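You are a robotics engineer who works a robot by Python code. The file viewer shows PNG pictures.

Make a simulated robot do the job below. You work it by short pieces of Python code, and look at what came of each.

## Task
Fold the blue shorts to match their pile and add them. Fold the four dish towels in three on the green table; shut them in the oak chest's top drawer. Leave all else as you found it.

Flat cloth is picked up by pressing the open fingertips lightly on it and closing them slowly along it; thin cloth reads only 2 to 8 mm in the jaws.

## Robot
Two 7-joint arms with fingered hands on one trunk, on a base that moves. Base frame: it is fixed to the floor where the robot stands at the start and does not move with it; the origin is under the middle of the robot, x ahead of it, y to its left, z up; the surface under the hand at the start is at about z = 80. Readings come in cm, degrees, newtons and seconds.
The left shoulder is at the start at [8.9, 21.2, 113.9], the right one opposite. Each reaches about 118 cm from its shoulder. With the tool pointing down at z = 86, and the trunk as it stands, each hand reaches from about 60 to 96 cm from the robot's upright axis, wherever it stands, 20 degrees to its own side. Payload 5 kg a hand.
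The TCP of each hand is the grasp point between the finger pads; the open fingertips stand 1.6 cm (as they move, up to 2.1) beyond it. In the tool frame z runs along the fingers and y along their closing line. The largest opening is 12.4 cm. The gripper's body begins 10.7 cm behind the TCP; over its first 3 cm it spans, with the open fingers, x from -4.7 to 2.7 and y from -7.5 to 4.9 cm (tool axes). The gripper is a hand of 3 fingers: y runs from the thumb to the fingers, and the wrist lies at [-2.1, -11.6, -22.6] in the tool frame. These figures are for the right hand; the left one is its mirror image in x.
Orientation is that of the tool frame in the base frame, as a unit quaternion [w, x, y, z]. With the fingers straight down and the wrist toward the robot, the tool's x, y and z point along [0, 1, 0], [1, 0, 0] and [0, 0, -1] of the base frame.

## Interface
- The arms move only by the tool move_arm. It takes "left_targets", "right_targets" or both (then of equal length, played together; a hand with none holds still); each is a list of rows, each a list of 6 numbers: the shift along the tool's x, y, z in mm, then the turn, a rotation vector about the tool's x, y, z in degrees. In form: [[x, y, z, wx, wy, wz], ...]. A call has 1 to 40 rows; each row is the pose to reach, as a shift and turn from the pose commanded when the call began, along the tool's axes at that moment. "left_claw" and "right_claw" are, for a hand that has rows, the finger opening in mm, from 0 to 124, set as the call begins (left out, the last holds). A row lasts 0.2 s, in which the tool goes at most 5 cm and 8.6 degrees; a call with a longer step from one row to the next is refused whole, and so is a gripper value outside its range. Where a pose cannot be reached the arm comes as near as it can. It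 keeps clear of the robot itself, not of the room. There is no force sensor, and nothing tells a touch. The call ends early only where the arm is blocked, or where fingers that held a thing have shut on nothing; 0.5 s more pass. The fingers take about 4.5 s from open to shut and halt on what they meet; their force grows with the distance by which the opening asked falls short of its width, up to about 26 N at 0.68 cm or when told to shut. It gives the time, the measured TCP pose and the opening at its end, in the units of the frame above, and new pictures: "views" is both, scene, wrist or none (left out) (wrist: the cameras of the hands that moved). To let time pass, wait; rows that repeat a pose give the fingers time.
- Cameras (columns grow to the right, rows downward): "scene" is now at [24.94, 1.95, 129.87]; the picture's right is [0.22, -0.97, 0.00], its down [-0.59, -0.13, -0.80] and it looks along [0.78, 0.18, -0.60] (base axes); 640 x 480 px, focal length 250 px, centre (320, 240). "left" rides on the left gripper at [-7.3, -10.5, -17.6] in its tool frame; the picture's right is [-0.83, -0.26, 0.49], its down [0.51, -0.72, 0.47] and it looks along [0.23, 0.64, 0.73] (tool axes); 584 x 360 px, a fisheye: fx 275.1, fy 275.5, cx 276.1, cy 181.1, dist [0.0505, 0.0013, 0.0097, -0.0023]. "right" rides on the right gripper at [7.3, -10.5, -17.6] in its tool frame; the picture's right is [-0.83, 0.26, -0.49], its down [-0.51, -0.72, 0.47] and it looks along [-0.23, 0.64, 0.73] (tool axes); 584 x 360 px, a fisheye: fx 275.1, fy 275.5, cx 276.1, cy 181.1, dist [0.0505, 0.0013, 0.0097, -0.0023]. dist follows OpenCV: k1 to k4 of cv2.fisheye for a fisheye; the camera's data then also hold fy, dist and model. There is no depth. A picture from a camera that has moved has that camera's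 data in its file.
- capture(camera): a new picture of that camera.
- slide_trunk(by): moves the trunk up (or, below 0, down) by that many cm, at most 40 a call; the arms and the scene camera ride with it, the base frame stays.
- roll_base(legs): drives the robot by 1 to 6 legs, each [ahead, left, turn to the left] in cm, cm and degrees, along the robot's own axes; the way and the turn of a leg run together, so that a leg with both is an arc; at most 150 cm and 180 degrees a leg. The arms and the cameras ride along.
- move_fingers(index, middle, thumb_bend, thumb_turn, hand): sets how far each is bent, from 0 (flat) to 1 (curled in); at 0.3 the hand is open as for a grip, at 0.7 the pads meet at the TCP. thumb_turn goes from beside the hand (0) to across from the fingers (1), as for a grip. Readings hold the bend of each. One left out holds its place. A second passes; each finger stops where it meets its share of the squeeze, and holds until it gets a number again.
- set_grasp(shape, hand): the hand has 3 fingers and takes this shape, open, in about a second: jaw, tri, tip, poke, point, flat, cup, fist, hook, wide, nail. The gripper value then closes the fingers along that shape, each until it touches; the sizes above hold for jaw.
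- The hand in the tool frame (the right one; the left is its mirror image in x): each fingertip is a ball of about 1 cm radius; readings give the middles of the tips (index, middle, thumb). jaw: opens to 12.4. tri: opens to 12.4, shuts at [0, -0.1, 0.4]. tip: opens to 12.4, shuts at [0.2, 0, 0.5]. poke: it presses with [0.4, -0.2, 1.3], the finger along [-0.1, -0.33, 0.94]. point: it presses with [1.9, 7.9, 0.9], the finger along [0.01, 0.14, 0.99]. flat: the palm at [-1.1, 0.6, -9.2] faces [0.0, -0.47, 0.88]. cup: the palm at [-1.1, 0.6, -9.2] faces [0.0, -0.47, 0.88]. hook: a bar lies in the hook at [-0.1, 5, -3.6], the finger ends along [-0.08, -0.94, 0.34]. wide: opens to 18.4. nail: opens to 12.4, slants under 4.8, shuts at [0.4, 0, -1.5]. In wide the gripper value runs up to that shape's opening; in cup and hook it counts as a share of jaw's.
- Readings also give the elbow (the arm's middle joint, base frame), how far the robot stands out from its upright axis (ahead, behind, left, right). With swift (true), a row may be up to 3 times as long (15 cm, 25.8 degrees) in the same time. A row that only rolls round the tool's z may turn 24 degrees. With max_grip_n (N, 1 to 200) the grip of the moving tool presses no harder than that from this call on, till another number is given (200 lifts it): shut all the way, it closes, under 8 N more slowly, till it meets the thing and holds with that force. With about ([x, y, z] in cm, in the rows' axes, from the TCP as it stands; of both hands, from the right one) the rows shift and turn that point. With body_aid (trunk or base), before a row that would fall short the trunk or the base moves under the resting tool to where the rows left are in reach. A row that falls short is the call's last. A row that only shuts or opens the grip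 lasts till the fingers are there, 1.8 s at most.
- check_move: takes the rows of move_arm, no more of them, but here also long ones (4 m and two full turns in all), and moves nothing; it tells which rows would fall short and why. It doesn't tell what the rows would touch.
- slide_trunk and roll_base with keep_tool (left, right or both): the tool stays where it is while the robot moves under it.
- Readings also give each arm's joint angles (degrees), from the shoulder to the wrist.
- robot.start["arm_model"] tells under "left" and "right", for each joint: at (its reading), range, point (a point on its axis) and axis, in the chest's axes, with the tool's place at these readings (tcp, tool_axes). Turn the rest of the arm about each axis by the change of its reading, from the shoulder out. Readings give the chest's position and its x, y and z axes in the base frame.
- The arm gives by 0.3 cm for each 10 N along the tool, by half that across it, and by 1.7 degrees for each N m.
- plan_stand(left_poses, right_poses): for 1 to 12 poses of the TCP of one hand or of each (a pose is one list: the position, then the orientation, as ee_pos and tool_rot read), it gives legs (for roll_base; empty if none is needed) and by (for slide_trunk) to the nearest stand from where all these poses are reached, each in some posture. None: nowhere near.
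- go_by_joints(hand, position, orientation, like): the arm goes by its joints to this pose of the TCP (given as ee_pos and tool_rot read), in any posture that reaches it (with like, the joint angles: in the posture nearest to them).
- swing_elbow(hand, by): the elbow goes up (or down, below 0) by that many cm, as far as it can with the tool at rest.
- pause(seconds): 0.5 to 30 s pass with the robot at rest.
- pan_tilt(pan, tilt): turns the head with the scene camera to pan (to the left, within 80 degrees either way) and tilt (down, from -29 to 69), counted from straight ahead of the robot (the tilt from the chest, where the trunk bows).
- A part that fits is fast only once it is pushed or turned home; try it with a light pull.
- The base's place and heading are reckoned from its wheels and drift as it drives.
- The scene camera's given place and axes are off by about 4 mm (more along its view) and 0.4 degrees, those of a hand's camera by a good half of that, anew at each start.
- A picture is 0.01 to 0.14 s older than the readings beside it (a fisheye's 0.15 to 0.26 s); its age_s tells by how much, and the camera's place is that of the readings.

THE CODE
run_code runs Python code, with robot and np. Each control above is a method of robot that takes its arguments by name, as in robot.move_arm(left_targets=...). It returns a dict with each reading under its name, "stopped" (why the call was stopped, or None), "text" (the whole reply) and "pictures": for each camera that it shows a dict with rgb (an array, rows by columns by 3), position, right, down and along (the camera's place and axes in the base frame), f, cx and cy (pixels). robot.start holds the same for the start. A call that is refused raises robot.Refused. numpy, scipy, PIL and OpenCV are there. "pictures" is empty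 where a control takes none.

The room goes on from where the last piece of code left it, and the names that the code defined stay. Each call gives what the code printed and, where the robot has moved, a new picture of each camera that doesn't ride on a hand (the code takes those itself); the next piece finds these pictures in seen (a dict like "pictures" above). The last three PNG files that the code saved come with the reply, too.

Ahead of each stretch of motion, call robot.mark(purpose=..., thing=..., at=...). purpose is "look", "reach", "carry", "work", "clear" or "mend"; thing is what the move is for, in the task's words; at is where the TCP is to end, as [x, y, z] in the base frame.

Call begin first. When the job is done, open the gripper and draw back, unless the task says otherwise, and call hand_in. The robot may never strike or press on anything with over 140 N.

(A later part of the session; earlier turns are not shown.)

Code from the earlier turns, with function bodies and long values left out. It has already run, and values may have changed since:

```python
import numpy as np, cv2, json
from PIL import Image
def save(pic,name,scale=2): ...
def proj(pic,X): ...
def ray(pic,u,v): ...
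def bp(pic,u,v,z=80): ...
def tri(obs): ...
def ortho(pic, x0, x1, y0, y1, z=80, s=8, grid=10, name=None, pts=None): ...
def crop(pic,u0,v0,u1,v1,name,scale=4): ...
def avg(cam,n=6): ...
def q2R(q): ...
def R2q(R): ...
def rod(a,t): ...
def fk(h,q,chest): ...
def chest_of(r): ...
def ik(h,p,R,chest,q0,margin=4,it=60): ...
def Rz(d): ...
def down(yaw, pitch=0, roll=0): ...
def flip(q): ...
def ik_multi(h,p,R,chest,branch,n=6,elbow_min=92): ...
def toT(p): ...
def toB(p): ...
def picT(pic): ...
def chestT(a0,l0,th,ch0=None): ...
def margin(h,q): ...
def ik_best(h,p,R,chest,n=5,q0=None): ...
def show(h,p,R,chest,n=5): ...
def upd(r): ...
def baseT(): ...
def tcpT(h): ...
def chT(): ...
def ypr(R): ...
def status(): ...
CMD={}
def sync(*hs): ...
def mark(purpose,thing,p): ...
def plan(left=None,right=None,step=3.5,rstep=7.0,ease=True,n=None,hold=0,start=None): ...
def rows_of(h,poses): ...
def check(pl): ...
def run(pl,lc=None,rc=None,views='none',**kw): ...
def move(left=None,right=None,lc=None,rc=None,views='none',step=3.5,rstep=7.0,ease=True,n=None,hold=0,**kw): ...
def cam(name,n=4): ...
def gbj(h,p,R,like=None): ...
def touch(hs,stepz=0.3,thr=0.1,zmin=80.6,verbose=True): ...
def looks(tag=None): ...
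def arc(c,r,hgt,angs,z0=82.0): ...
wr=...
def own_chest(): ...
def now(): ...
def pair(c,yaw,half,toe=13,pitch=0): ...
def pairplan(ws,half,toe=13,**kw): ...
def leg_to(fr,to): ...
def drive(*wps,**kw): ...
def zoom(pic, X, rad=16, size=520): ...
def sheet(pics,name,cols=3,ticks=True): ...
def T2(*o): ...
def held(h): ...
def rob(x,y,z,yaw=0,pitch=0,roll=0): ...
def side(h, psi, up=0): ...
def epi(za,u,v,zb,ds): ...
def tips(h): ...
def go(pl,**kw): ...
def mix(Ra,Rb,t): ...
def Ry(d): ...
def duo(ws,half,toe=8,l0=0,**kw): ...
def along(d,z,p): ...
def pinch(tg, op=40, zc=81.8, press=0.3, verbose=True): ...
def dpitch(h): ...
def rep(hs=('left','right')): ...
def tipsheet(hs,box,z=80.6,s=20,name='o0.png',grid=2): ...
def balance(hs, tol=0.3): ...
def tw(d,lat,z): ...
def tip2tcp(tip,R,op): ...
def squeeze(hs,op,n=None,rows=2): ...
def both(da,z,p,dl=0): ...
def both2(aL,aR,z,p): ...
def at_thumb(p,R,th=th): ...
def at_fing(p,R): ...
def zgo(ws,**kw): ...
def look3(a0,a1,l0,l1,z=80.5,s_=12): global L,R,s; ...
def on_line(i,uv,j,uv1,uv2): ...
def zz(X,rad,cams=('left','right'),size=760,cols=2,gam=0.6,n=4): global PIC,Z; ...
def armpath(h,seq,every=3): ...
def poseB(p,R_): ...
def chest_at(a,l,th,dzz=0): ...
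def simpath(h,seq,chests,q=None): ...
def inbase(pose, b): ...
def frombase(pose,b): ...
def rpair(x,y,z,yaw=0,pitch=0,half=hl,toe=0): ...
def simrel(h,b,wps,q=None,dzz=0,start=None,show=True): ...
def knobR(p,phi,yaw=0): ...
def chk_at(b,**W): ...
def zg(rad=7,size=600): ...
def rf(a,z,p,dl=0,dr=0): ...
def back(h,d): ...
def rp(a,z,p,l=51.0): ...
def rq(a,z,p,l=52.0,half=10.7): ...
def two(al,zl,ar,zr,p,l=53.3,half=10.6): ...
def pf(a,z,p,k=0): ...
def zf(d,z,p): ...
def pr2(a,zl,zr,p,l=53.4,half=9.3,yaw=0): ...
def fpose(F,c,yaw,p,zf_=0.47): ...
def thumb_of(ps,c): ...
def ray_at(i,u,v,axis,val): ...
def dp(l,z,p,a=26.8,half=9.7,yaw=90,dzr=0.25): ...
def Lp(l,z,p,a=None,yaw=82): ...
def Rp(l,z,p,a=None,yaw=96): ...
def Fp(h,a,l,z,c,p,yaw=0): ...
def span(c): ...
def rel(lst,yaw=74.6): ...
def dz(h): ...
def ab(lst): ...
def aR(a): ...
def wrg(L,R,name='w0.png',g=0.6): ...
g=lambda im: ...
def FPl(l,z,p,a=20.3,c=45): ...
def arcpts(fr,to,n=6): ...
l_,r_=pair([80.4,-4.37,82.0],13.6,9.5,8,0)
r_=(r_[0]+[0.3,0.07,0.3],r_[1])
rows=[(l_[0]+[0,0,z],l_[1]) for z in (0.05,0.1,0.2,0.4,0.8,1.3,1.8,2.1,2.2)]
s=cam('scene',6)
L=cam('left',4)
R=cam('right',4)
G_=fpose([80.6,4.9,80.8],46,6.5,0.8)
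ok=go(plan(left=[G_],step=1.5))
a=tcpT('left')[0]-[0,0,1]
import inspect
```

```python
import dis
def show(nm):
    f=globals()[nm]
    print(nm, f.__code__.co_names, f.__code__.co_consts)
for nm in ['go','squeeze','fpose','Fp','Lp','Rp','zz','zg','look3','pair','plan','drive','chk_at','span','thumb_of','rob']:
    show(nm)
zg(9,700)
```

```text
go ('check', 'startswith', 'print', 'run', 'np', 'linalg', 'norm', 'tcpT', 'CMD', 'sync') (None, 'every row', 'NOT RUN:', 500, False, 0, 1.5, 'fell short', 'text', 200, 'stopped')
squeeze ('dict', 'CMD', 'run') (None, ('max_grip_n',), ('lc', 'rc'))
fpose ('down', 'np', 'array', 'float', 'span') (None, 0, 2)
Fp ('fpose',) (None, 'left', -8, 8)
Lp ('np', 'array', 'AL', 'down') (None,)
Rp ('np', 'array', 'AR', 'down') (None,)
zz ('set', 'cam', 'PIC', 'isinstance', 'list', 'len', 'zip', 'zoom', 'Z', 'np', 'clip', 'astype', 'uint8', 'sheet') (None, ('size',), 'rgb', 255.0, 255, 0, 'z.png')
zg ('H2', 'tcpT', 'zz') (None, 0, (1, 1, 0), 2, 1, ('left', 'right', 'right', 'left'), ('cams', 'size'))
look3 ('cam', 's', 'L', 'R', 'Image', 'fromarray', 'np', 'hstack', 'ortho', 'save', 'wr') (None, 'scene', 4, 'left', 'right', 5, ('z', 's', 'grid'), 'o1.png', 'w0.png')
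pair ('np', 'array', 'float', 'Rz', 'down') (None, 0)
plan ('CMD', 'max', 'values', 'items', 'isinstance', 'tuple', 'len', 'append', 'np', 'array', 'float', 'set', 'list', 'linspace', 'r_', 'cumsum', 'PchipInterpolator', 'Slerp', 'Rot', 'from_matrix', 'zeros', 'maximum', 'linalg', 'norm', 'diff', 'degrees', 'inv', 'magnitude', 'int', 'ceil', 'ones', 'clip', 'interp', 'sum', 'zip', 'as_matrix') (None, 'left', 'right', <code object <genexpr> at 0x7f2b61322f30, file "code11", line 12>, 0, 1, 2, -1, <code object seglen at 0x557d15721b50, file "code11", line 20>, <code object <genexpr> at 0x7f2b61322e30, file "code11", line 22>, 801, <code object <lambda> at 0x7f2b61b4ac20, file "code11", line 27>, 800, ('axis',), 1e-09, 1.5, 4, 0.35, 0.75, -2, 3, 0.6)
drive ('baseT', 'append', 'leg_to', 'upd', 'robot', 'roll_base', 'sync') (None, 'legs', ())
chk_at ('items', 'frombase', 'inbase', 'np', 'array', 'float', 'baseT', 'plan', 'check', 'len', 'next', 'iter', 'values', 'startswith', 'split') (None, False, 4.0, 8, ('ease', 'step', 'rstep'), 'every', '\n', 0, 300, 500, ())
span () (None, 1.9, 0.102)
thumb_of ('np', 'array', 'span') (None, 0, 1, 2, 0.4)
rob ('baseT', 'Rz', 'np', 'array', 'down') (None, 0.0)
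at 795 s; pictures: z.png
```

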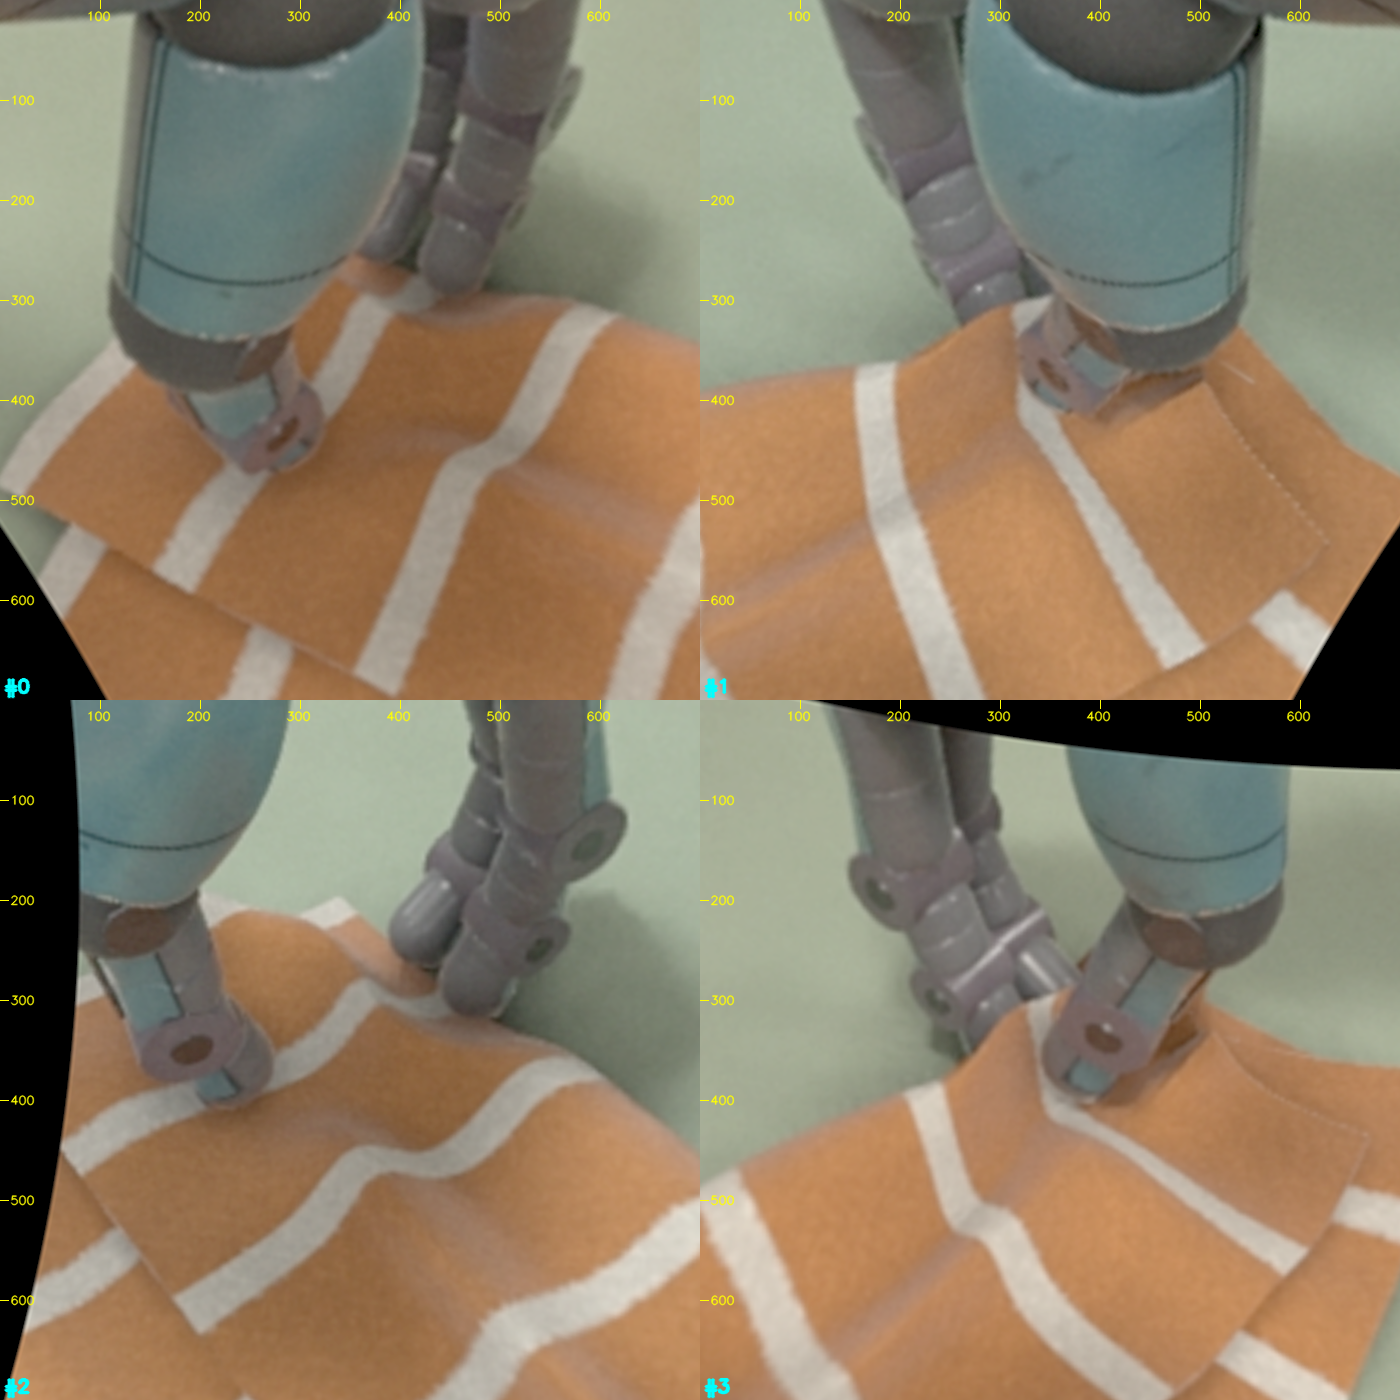

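```python
look3(58,95,-28,18,z=80.8,s_=14)
print(tips('left')); print(tips('right'))
```

```text
[[80.75834621  4.05930202 81.17850207]
 [80.47994624  6.39294449 81.22329361]
 [74.10998624  4.11023679 81.37347736]]
[[ 83.64096573 -12.56506729  81.98513692]
 [ 84.31403043 -14.56805671  81.91360141]
 [ 81.83286806 -13.75350093  82.1690073 ]]
at 795 s; pictures: o1.png, w0.png
```

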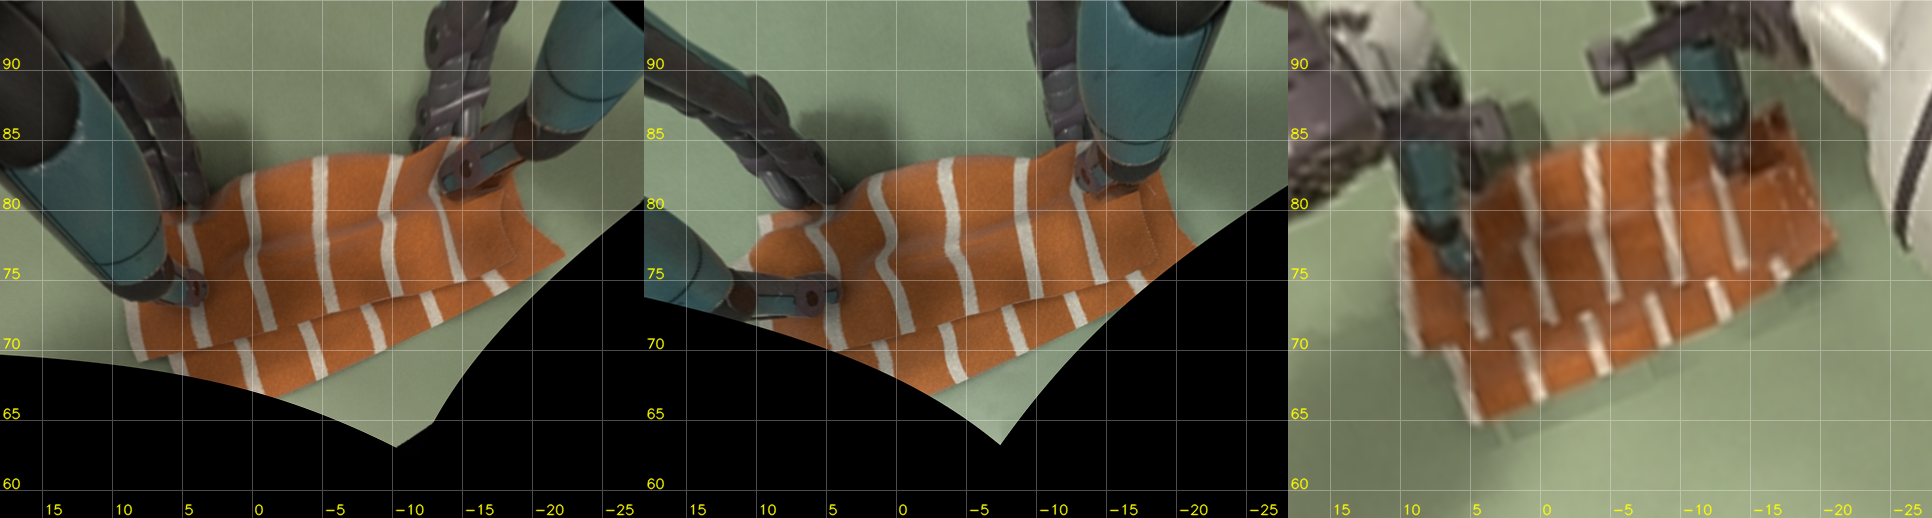

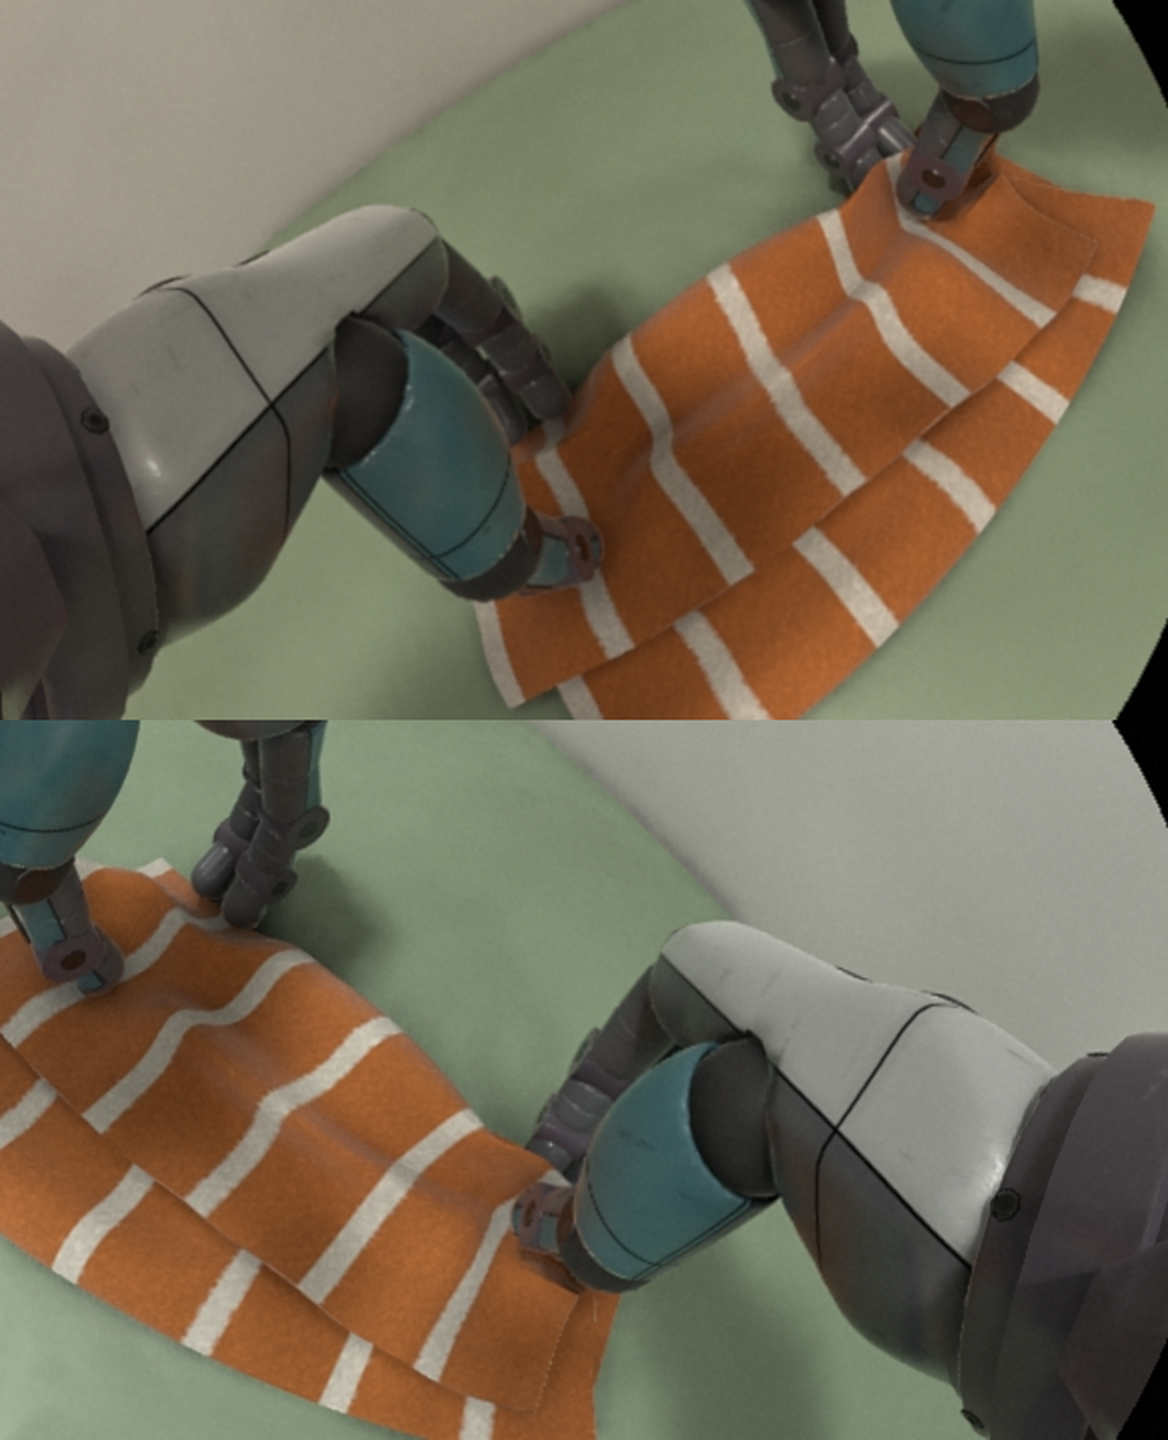

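```python
mark('reach','orange dish towel',(77.3,4.5,81.2))
p0=CMD['left'][0].copy()
pl=plan(left=[(p0+np.array([0,0,-0.02]),down(6.5,2.3))],n=3,hold=3)
go(pl,lc=22)
rep(['left']); print(tips('left'))
zg(9,700)
```

```text
dev left [ 0.08 -0.05  0.29]
    left z 81.49 dz 0.29 dpitch 0.09 w 1.52 tips y,z [(1.22, 0.31), (1.35, 0.27), (-0.97, 0.02)]
[[78.72194104  3.8252318  81.23178263]
 [78.55755869  6.2831213  81.27488308]
 [76.4542668   4.25958912 81.42974033]]
at 797 s; pictures: scene, z.png
```

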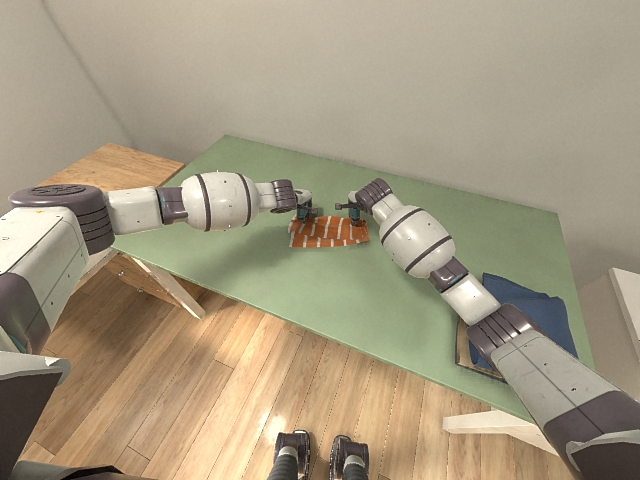

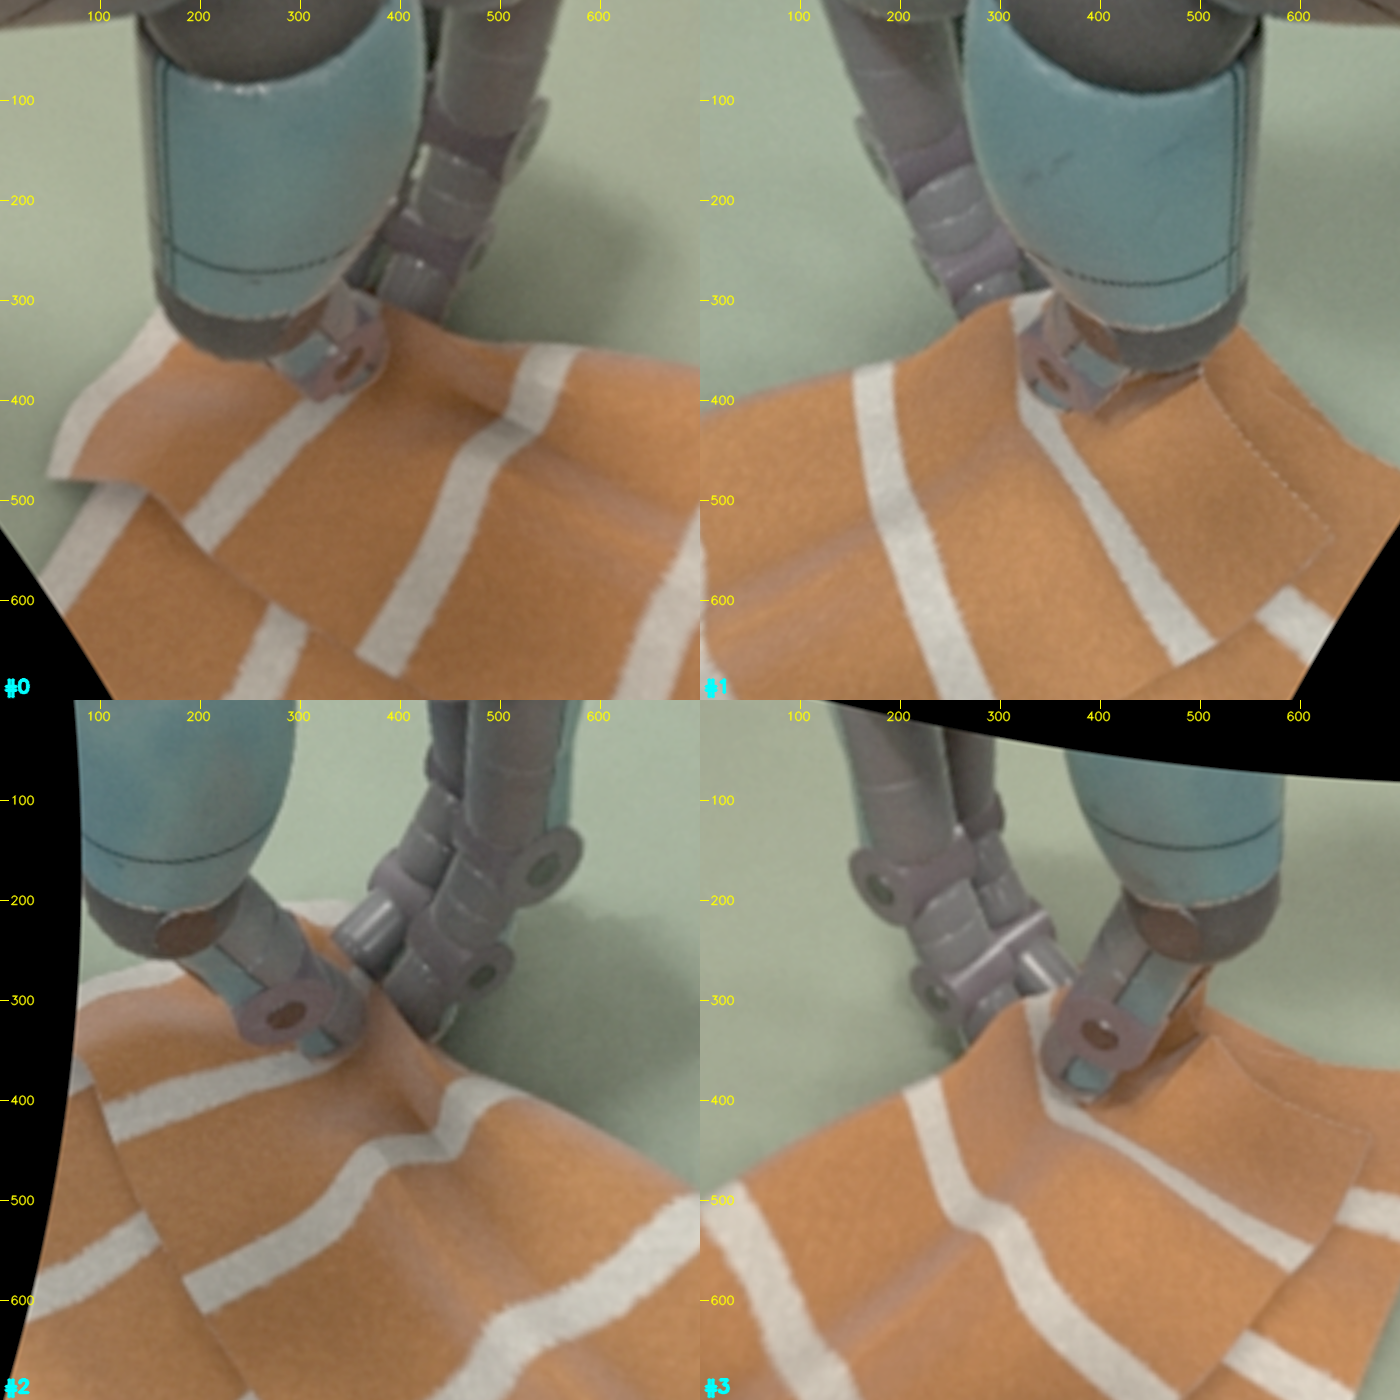

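```python
squeeze(['left'],0,200)
rep(['left'])
pL=CMD['left'][0].copy(); pR=CMD['right'][0].copy()
print(pL,pR,np.linalg.norm((pL-pR)[:2]))
mark('carry','orange dish towel',(77.5,4.5,86.5))
pl=plan(left=[(pL+np.array([0,0,5.0]),down(8,2))],right=[(np.array([pR[0],pR[1],86.4]),down(21.6,0))],step=1.5)
go(pl)
rep()
zg(11,700)
```

```text
dev left [-0.01 -0.02  0.34]
    left z 81.54 dz 0.34 dpitch 0.09 w 0.68 tips y,z [(1.07, 0.44), (0.88, 0.22), (-0.83, 0.14)]
[77.31898634  4.52617571 81.20393484] [ 82.93385007 -13.53362951  82.3       ] 18.912515943086074
    left z 86.20 dz -0.00 dpitch 0.03 w 0.16 tips y,z [(0.89, 0.39), (0.66, 0.47), (-0.81, 0.23)]
    right z 86.42 dz 0.02 dpitch -0.15 w 0.63 tips y,z [(1.15, 0.43), (1.03, 0.49), (-0.97, 0.24)]
at 801 s; pictures: scene, z.png
```

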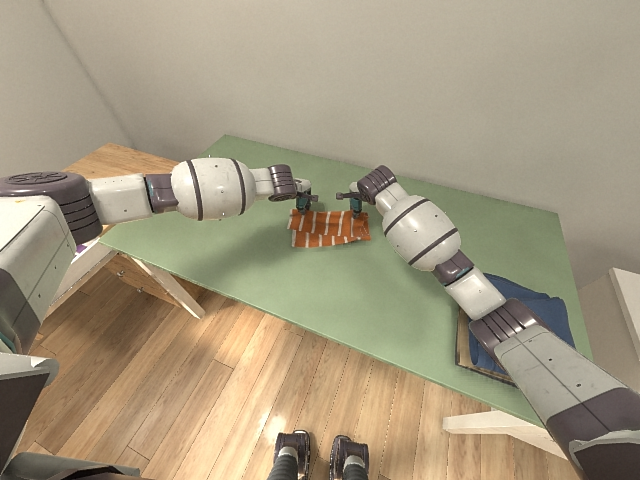

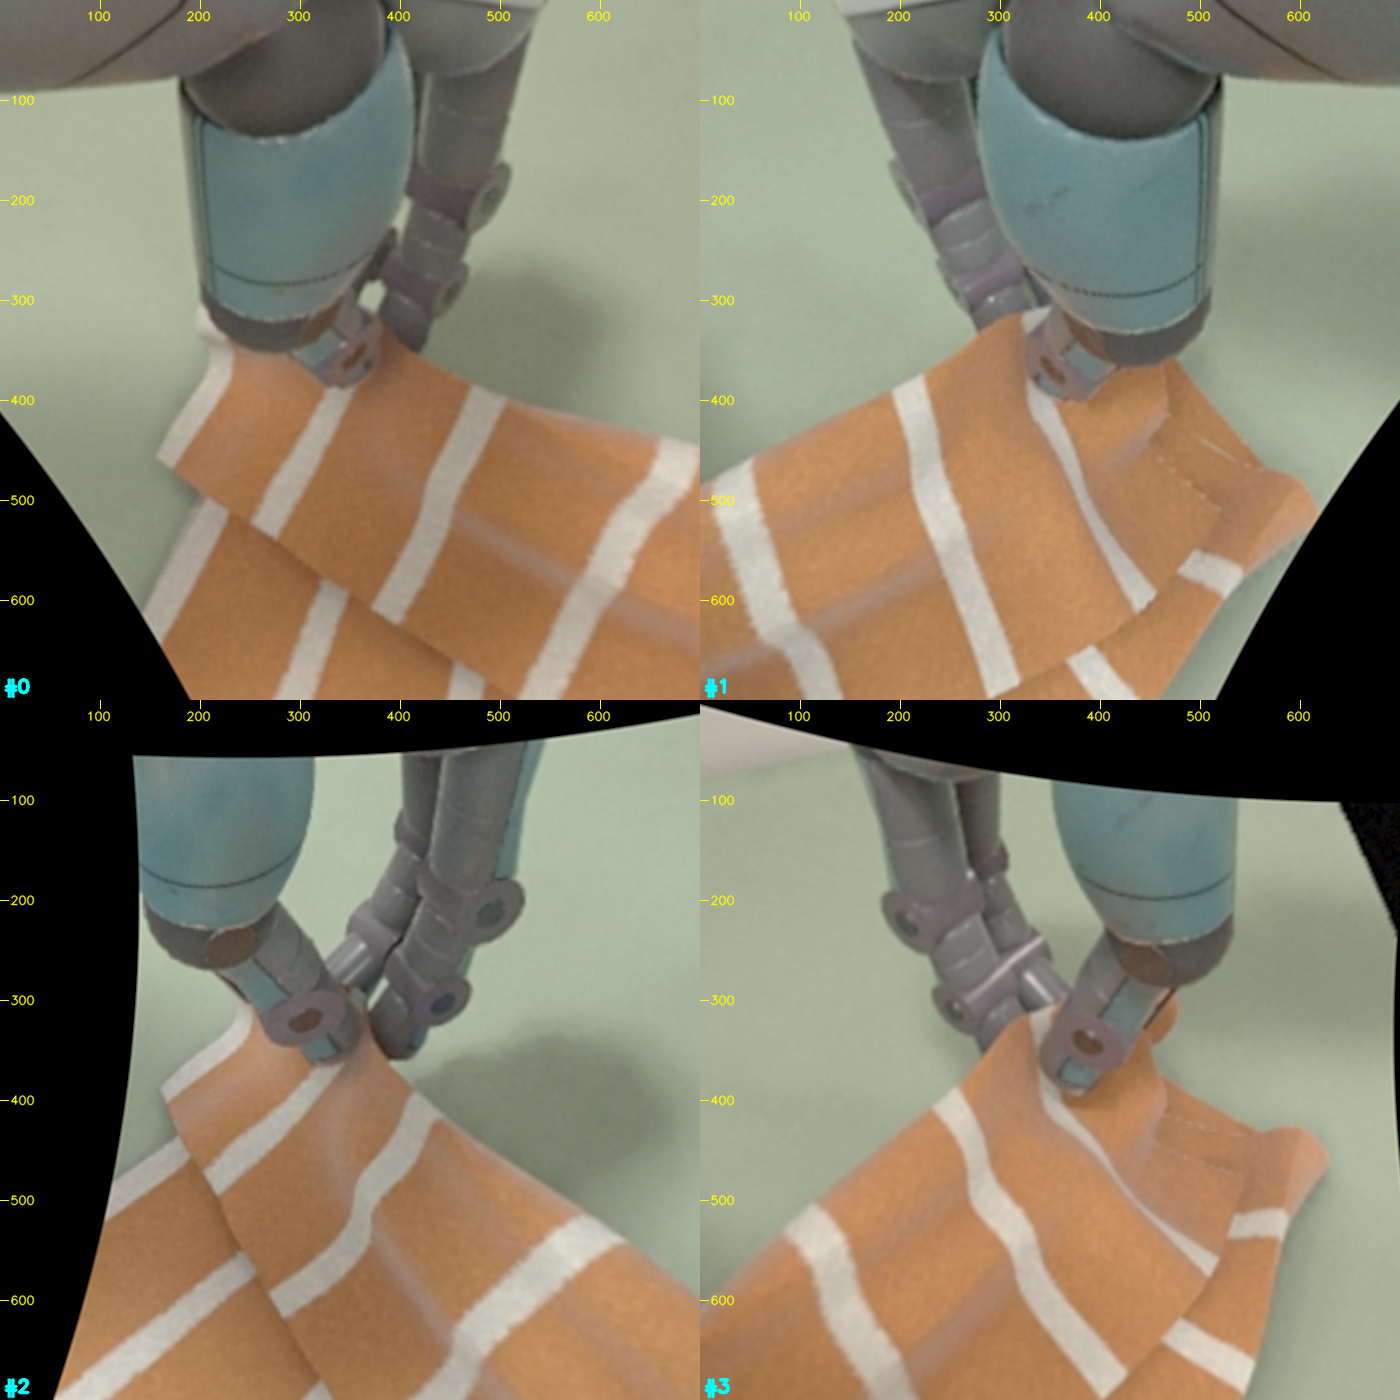

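```python
look3(58,95,-28,18,z=80.8,s_=14)
```

```text
at 801 s; pictures: o1.png, w0.png
```

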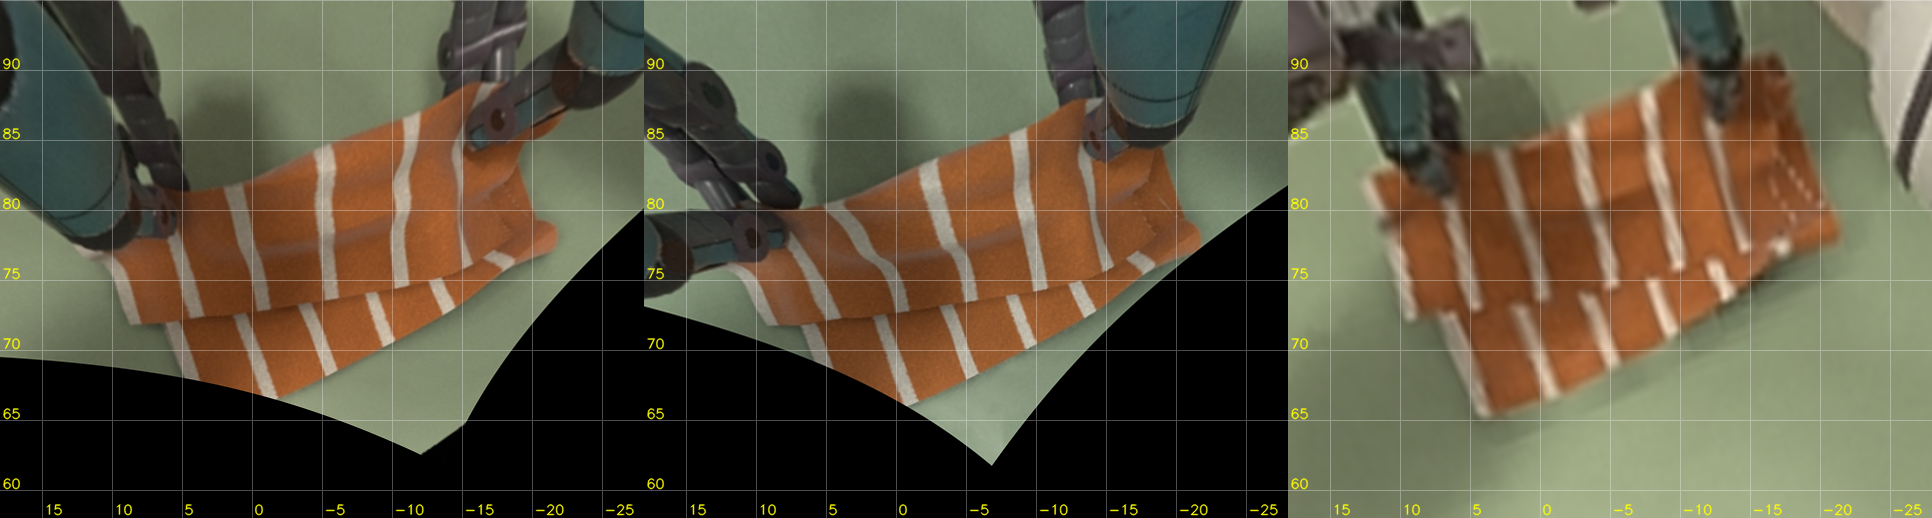

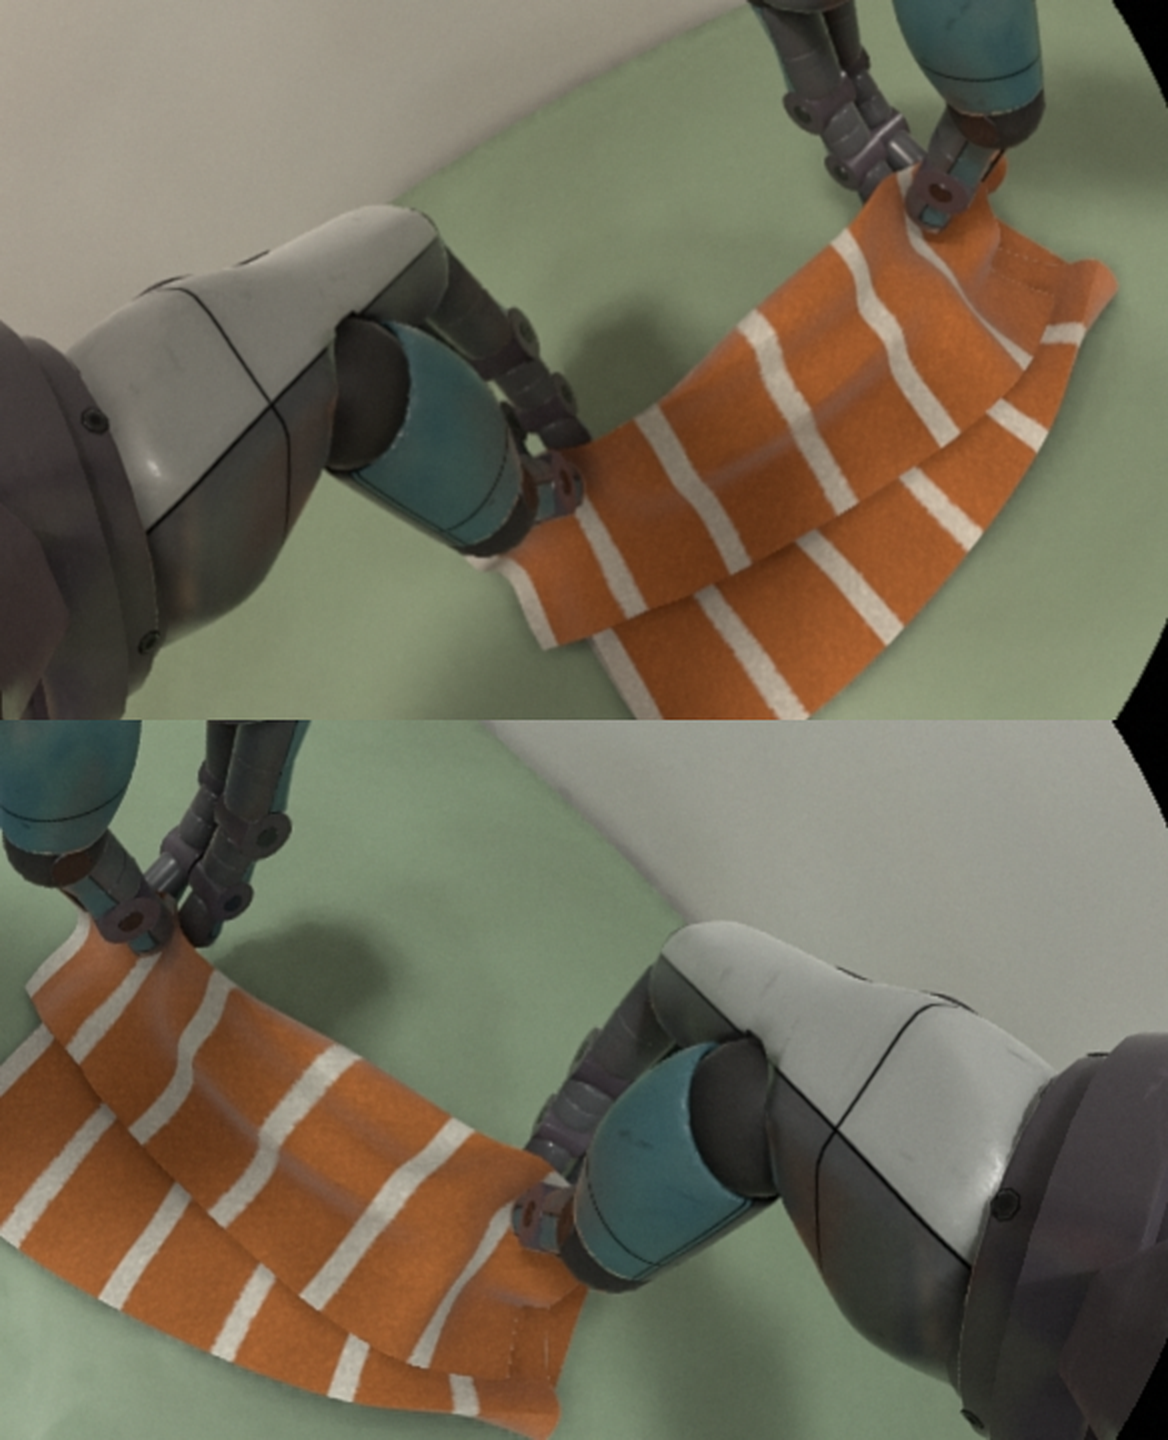

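```python
mark('mend','orange dish towel',(77.0,3.8,82.4))
pl=plan(left=[(np.array([77.1,3.8,82.4]),down(10,0))],right=[(np.array([83.2,-13.4,82.5]),down(21.6,0))],step=1.6)
go(pl)
pl=plan(left=[(np.array([76.9,3.8,82.5]),down(10,0)),(np.array([76.2,4.6,84.0]),down(10,0)),(np.array([74.5,6.5,85.5]),down(10,0))],step=0.8)
print(len(pl['left']) if isinstance(pl,dict) else type(pl))
go(pl,lc=36)
rep()
look3(58,95,-28,18,z=80.8,s_=14)
```

```text
9
    left z 85.44 dz -0.06 dpitch 0.18 w 3.61 tips y,z [(2.72, 0.5), (2.9, 0.56), (-2.88, 0.47)]
    right z 82.53 dz 0.03 dpitch -0.15 w 0.63 tips y,z [(1.15, 0.43), (1.03, 0.49), (-0.97, 0.24)]
at 804 s; pictures: scene, o1.png, w0.png
```

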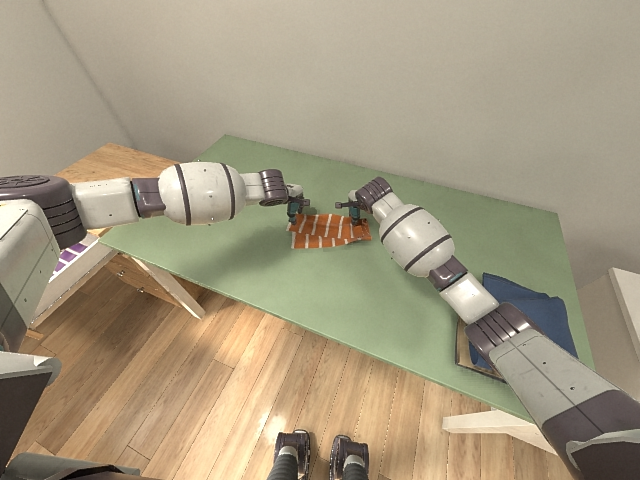

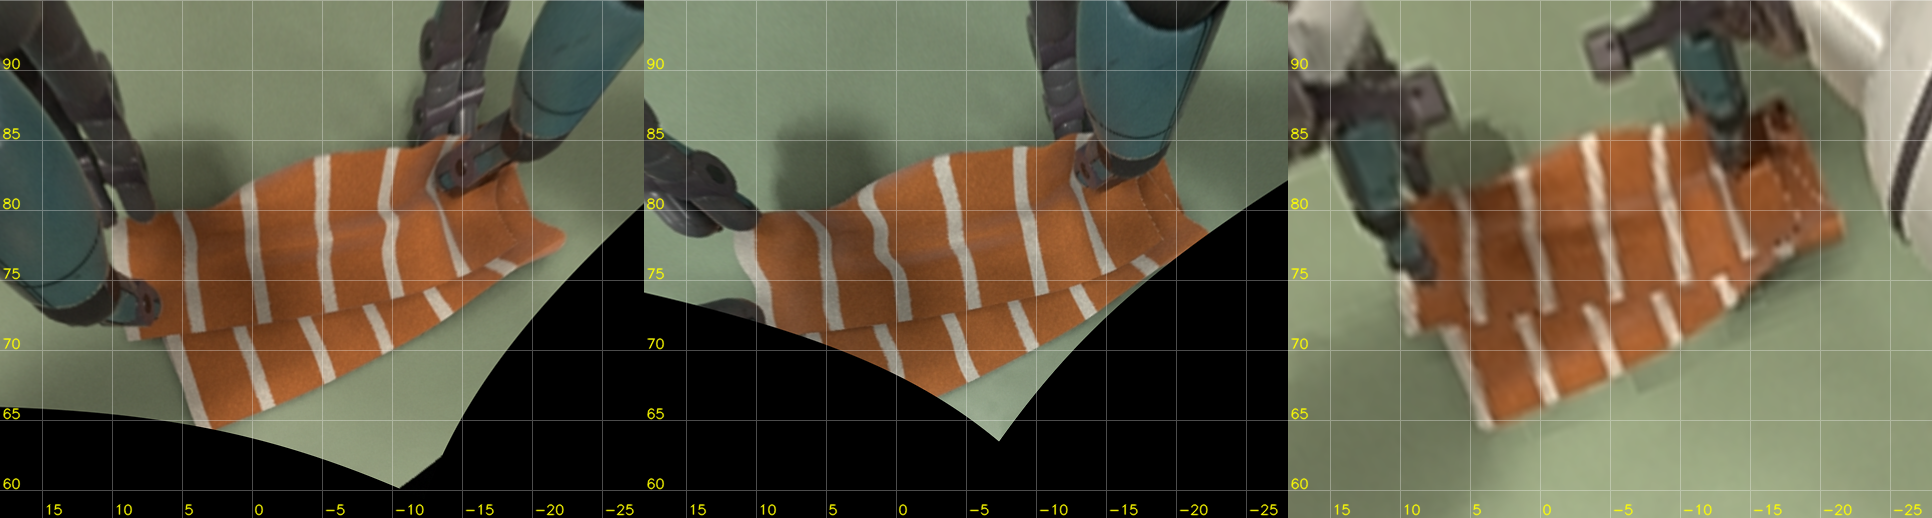

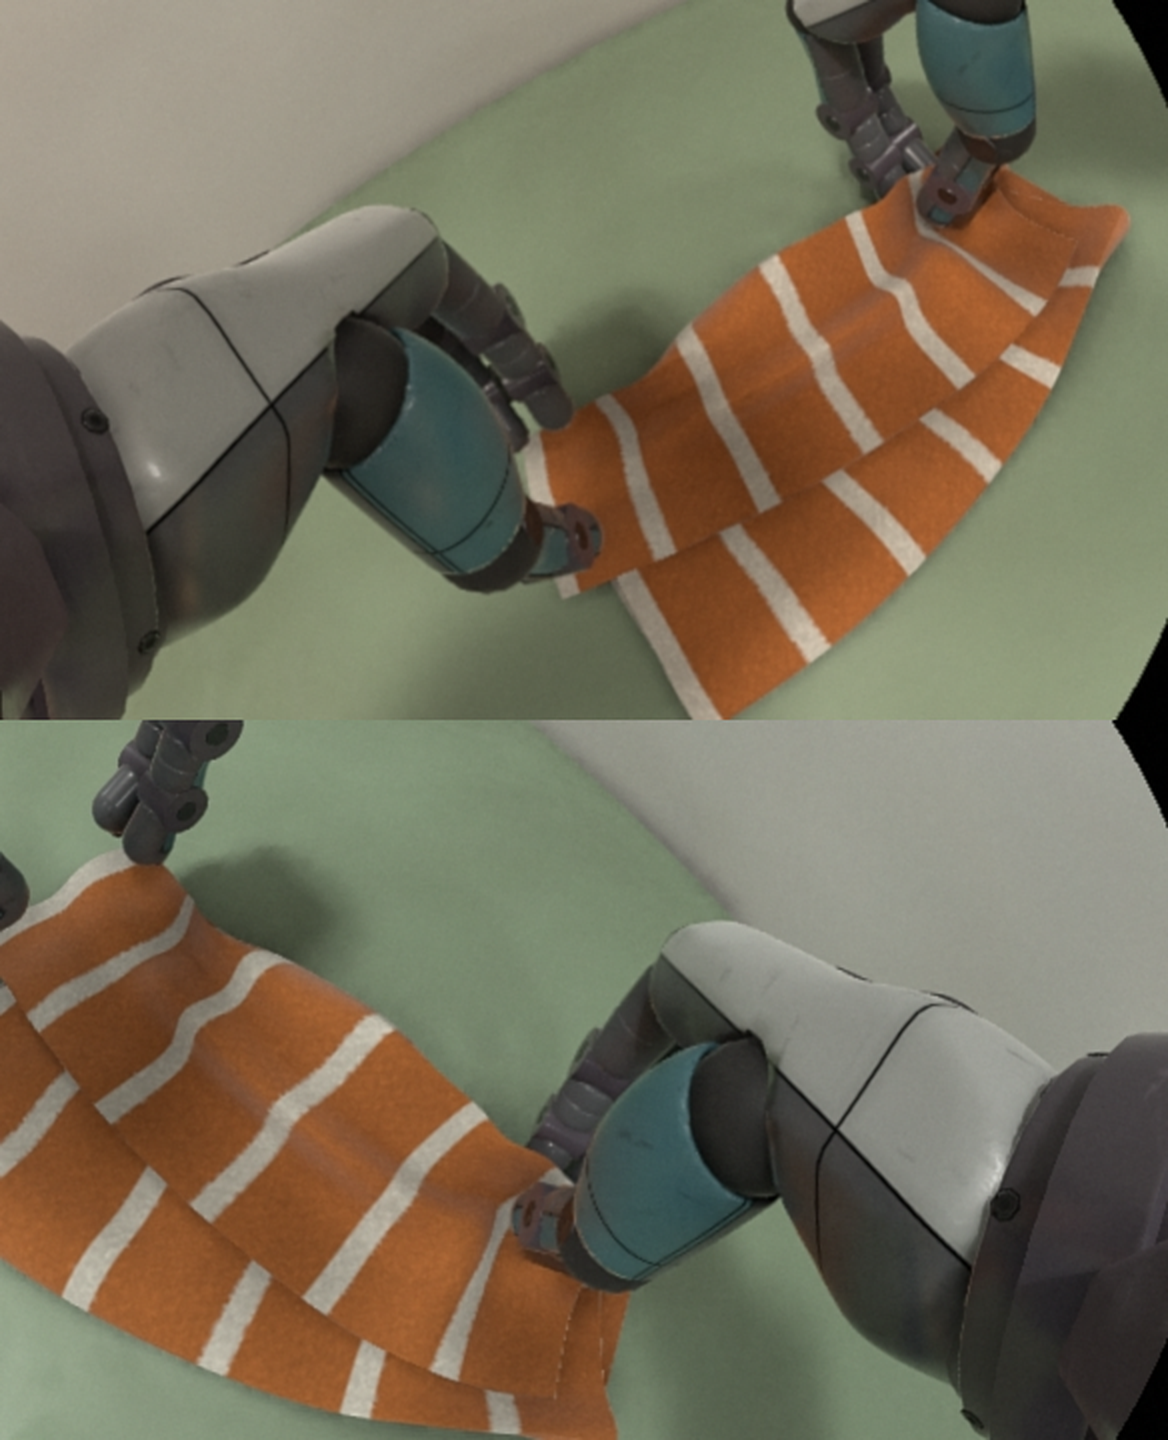

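```python
mark('reach','orange dish towel (top flap corner)',(72.9,7.7,81.4))
pl=plan(left=[(np.array([73.1,7.6,83.2]),down(6,0)),(np.array([72.9,7.7,81.4]),down(6,0))],step=1.2)
go(pl,lc=32)
rep(['left']); print(tips('left'))
zz([np.array([73,7.5,81.])]*2,7,cams=('left','right'),size=700)
```

```text
dev left [ 0.06 -0.06  0.24]
    left z 81.64 dz 0.24 dpitch 0.54 w 3.26 tips y,z [(2.53, 0.49), (2.65, 0.55), (-2.74, 0.35)]
[[75.55893387  7.1777682  81.17632161]
 [75.4354644   9.48741294 81.11001583]
 [70.24129357  7.33868262 81.2641177 ]]
at 806 s; pictures: scene, z.png
```

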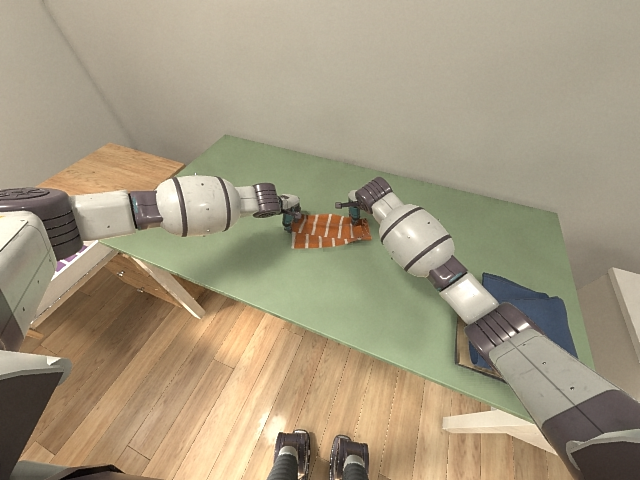

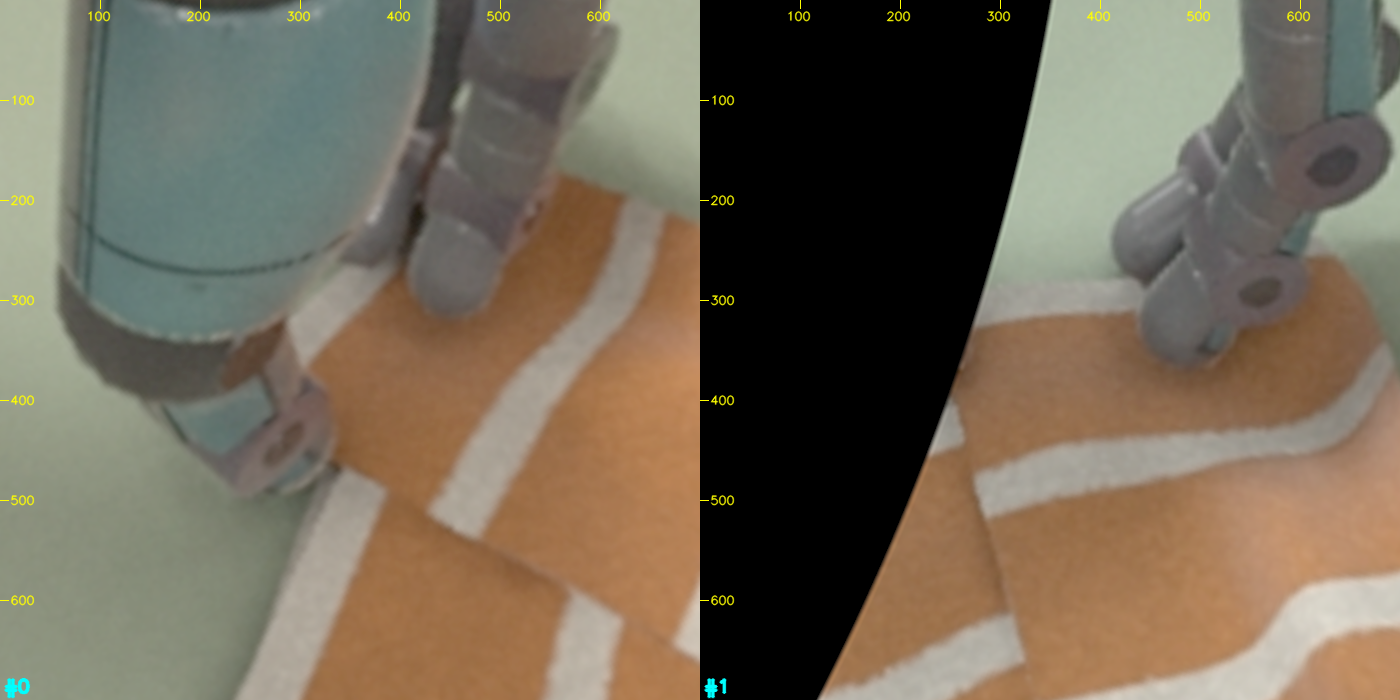

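```python
squeeze(['left'],0,200,rows=3)
rep(['left'])
mark('work','orange dish towel (top flap)',(67.5,3.3,82.3))
pl=plan(left=[(np.array([72.7,7.5,83.0]),down(7,0)),(np.array([71.5,6.7,84.2]),down(10,0))],step=1.2)
go(pl)
rep(['left'])
look3(58,95,-28,18,z=80.8,s_=14)
```

```text
dev left [ 0.07 -0.01  0.28]
    left z 81.68 dz 0.28 dpitch 0.32 w 0.00 tips y,z [(1.0, 0.5), (-0.44, 0.15), (-0.67, 0.49)]
    left z 84.16 dz -0.04 dpitch 0.13 w 0.00 tips y,z [(1.07, 0.5), (-0.25, 0.19), (-0.67, 0.49)]
at 810 s; pictures: scene, o1.png, w0.png
```

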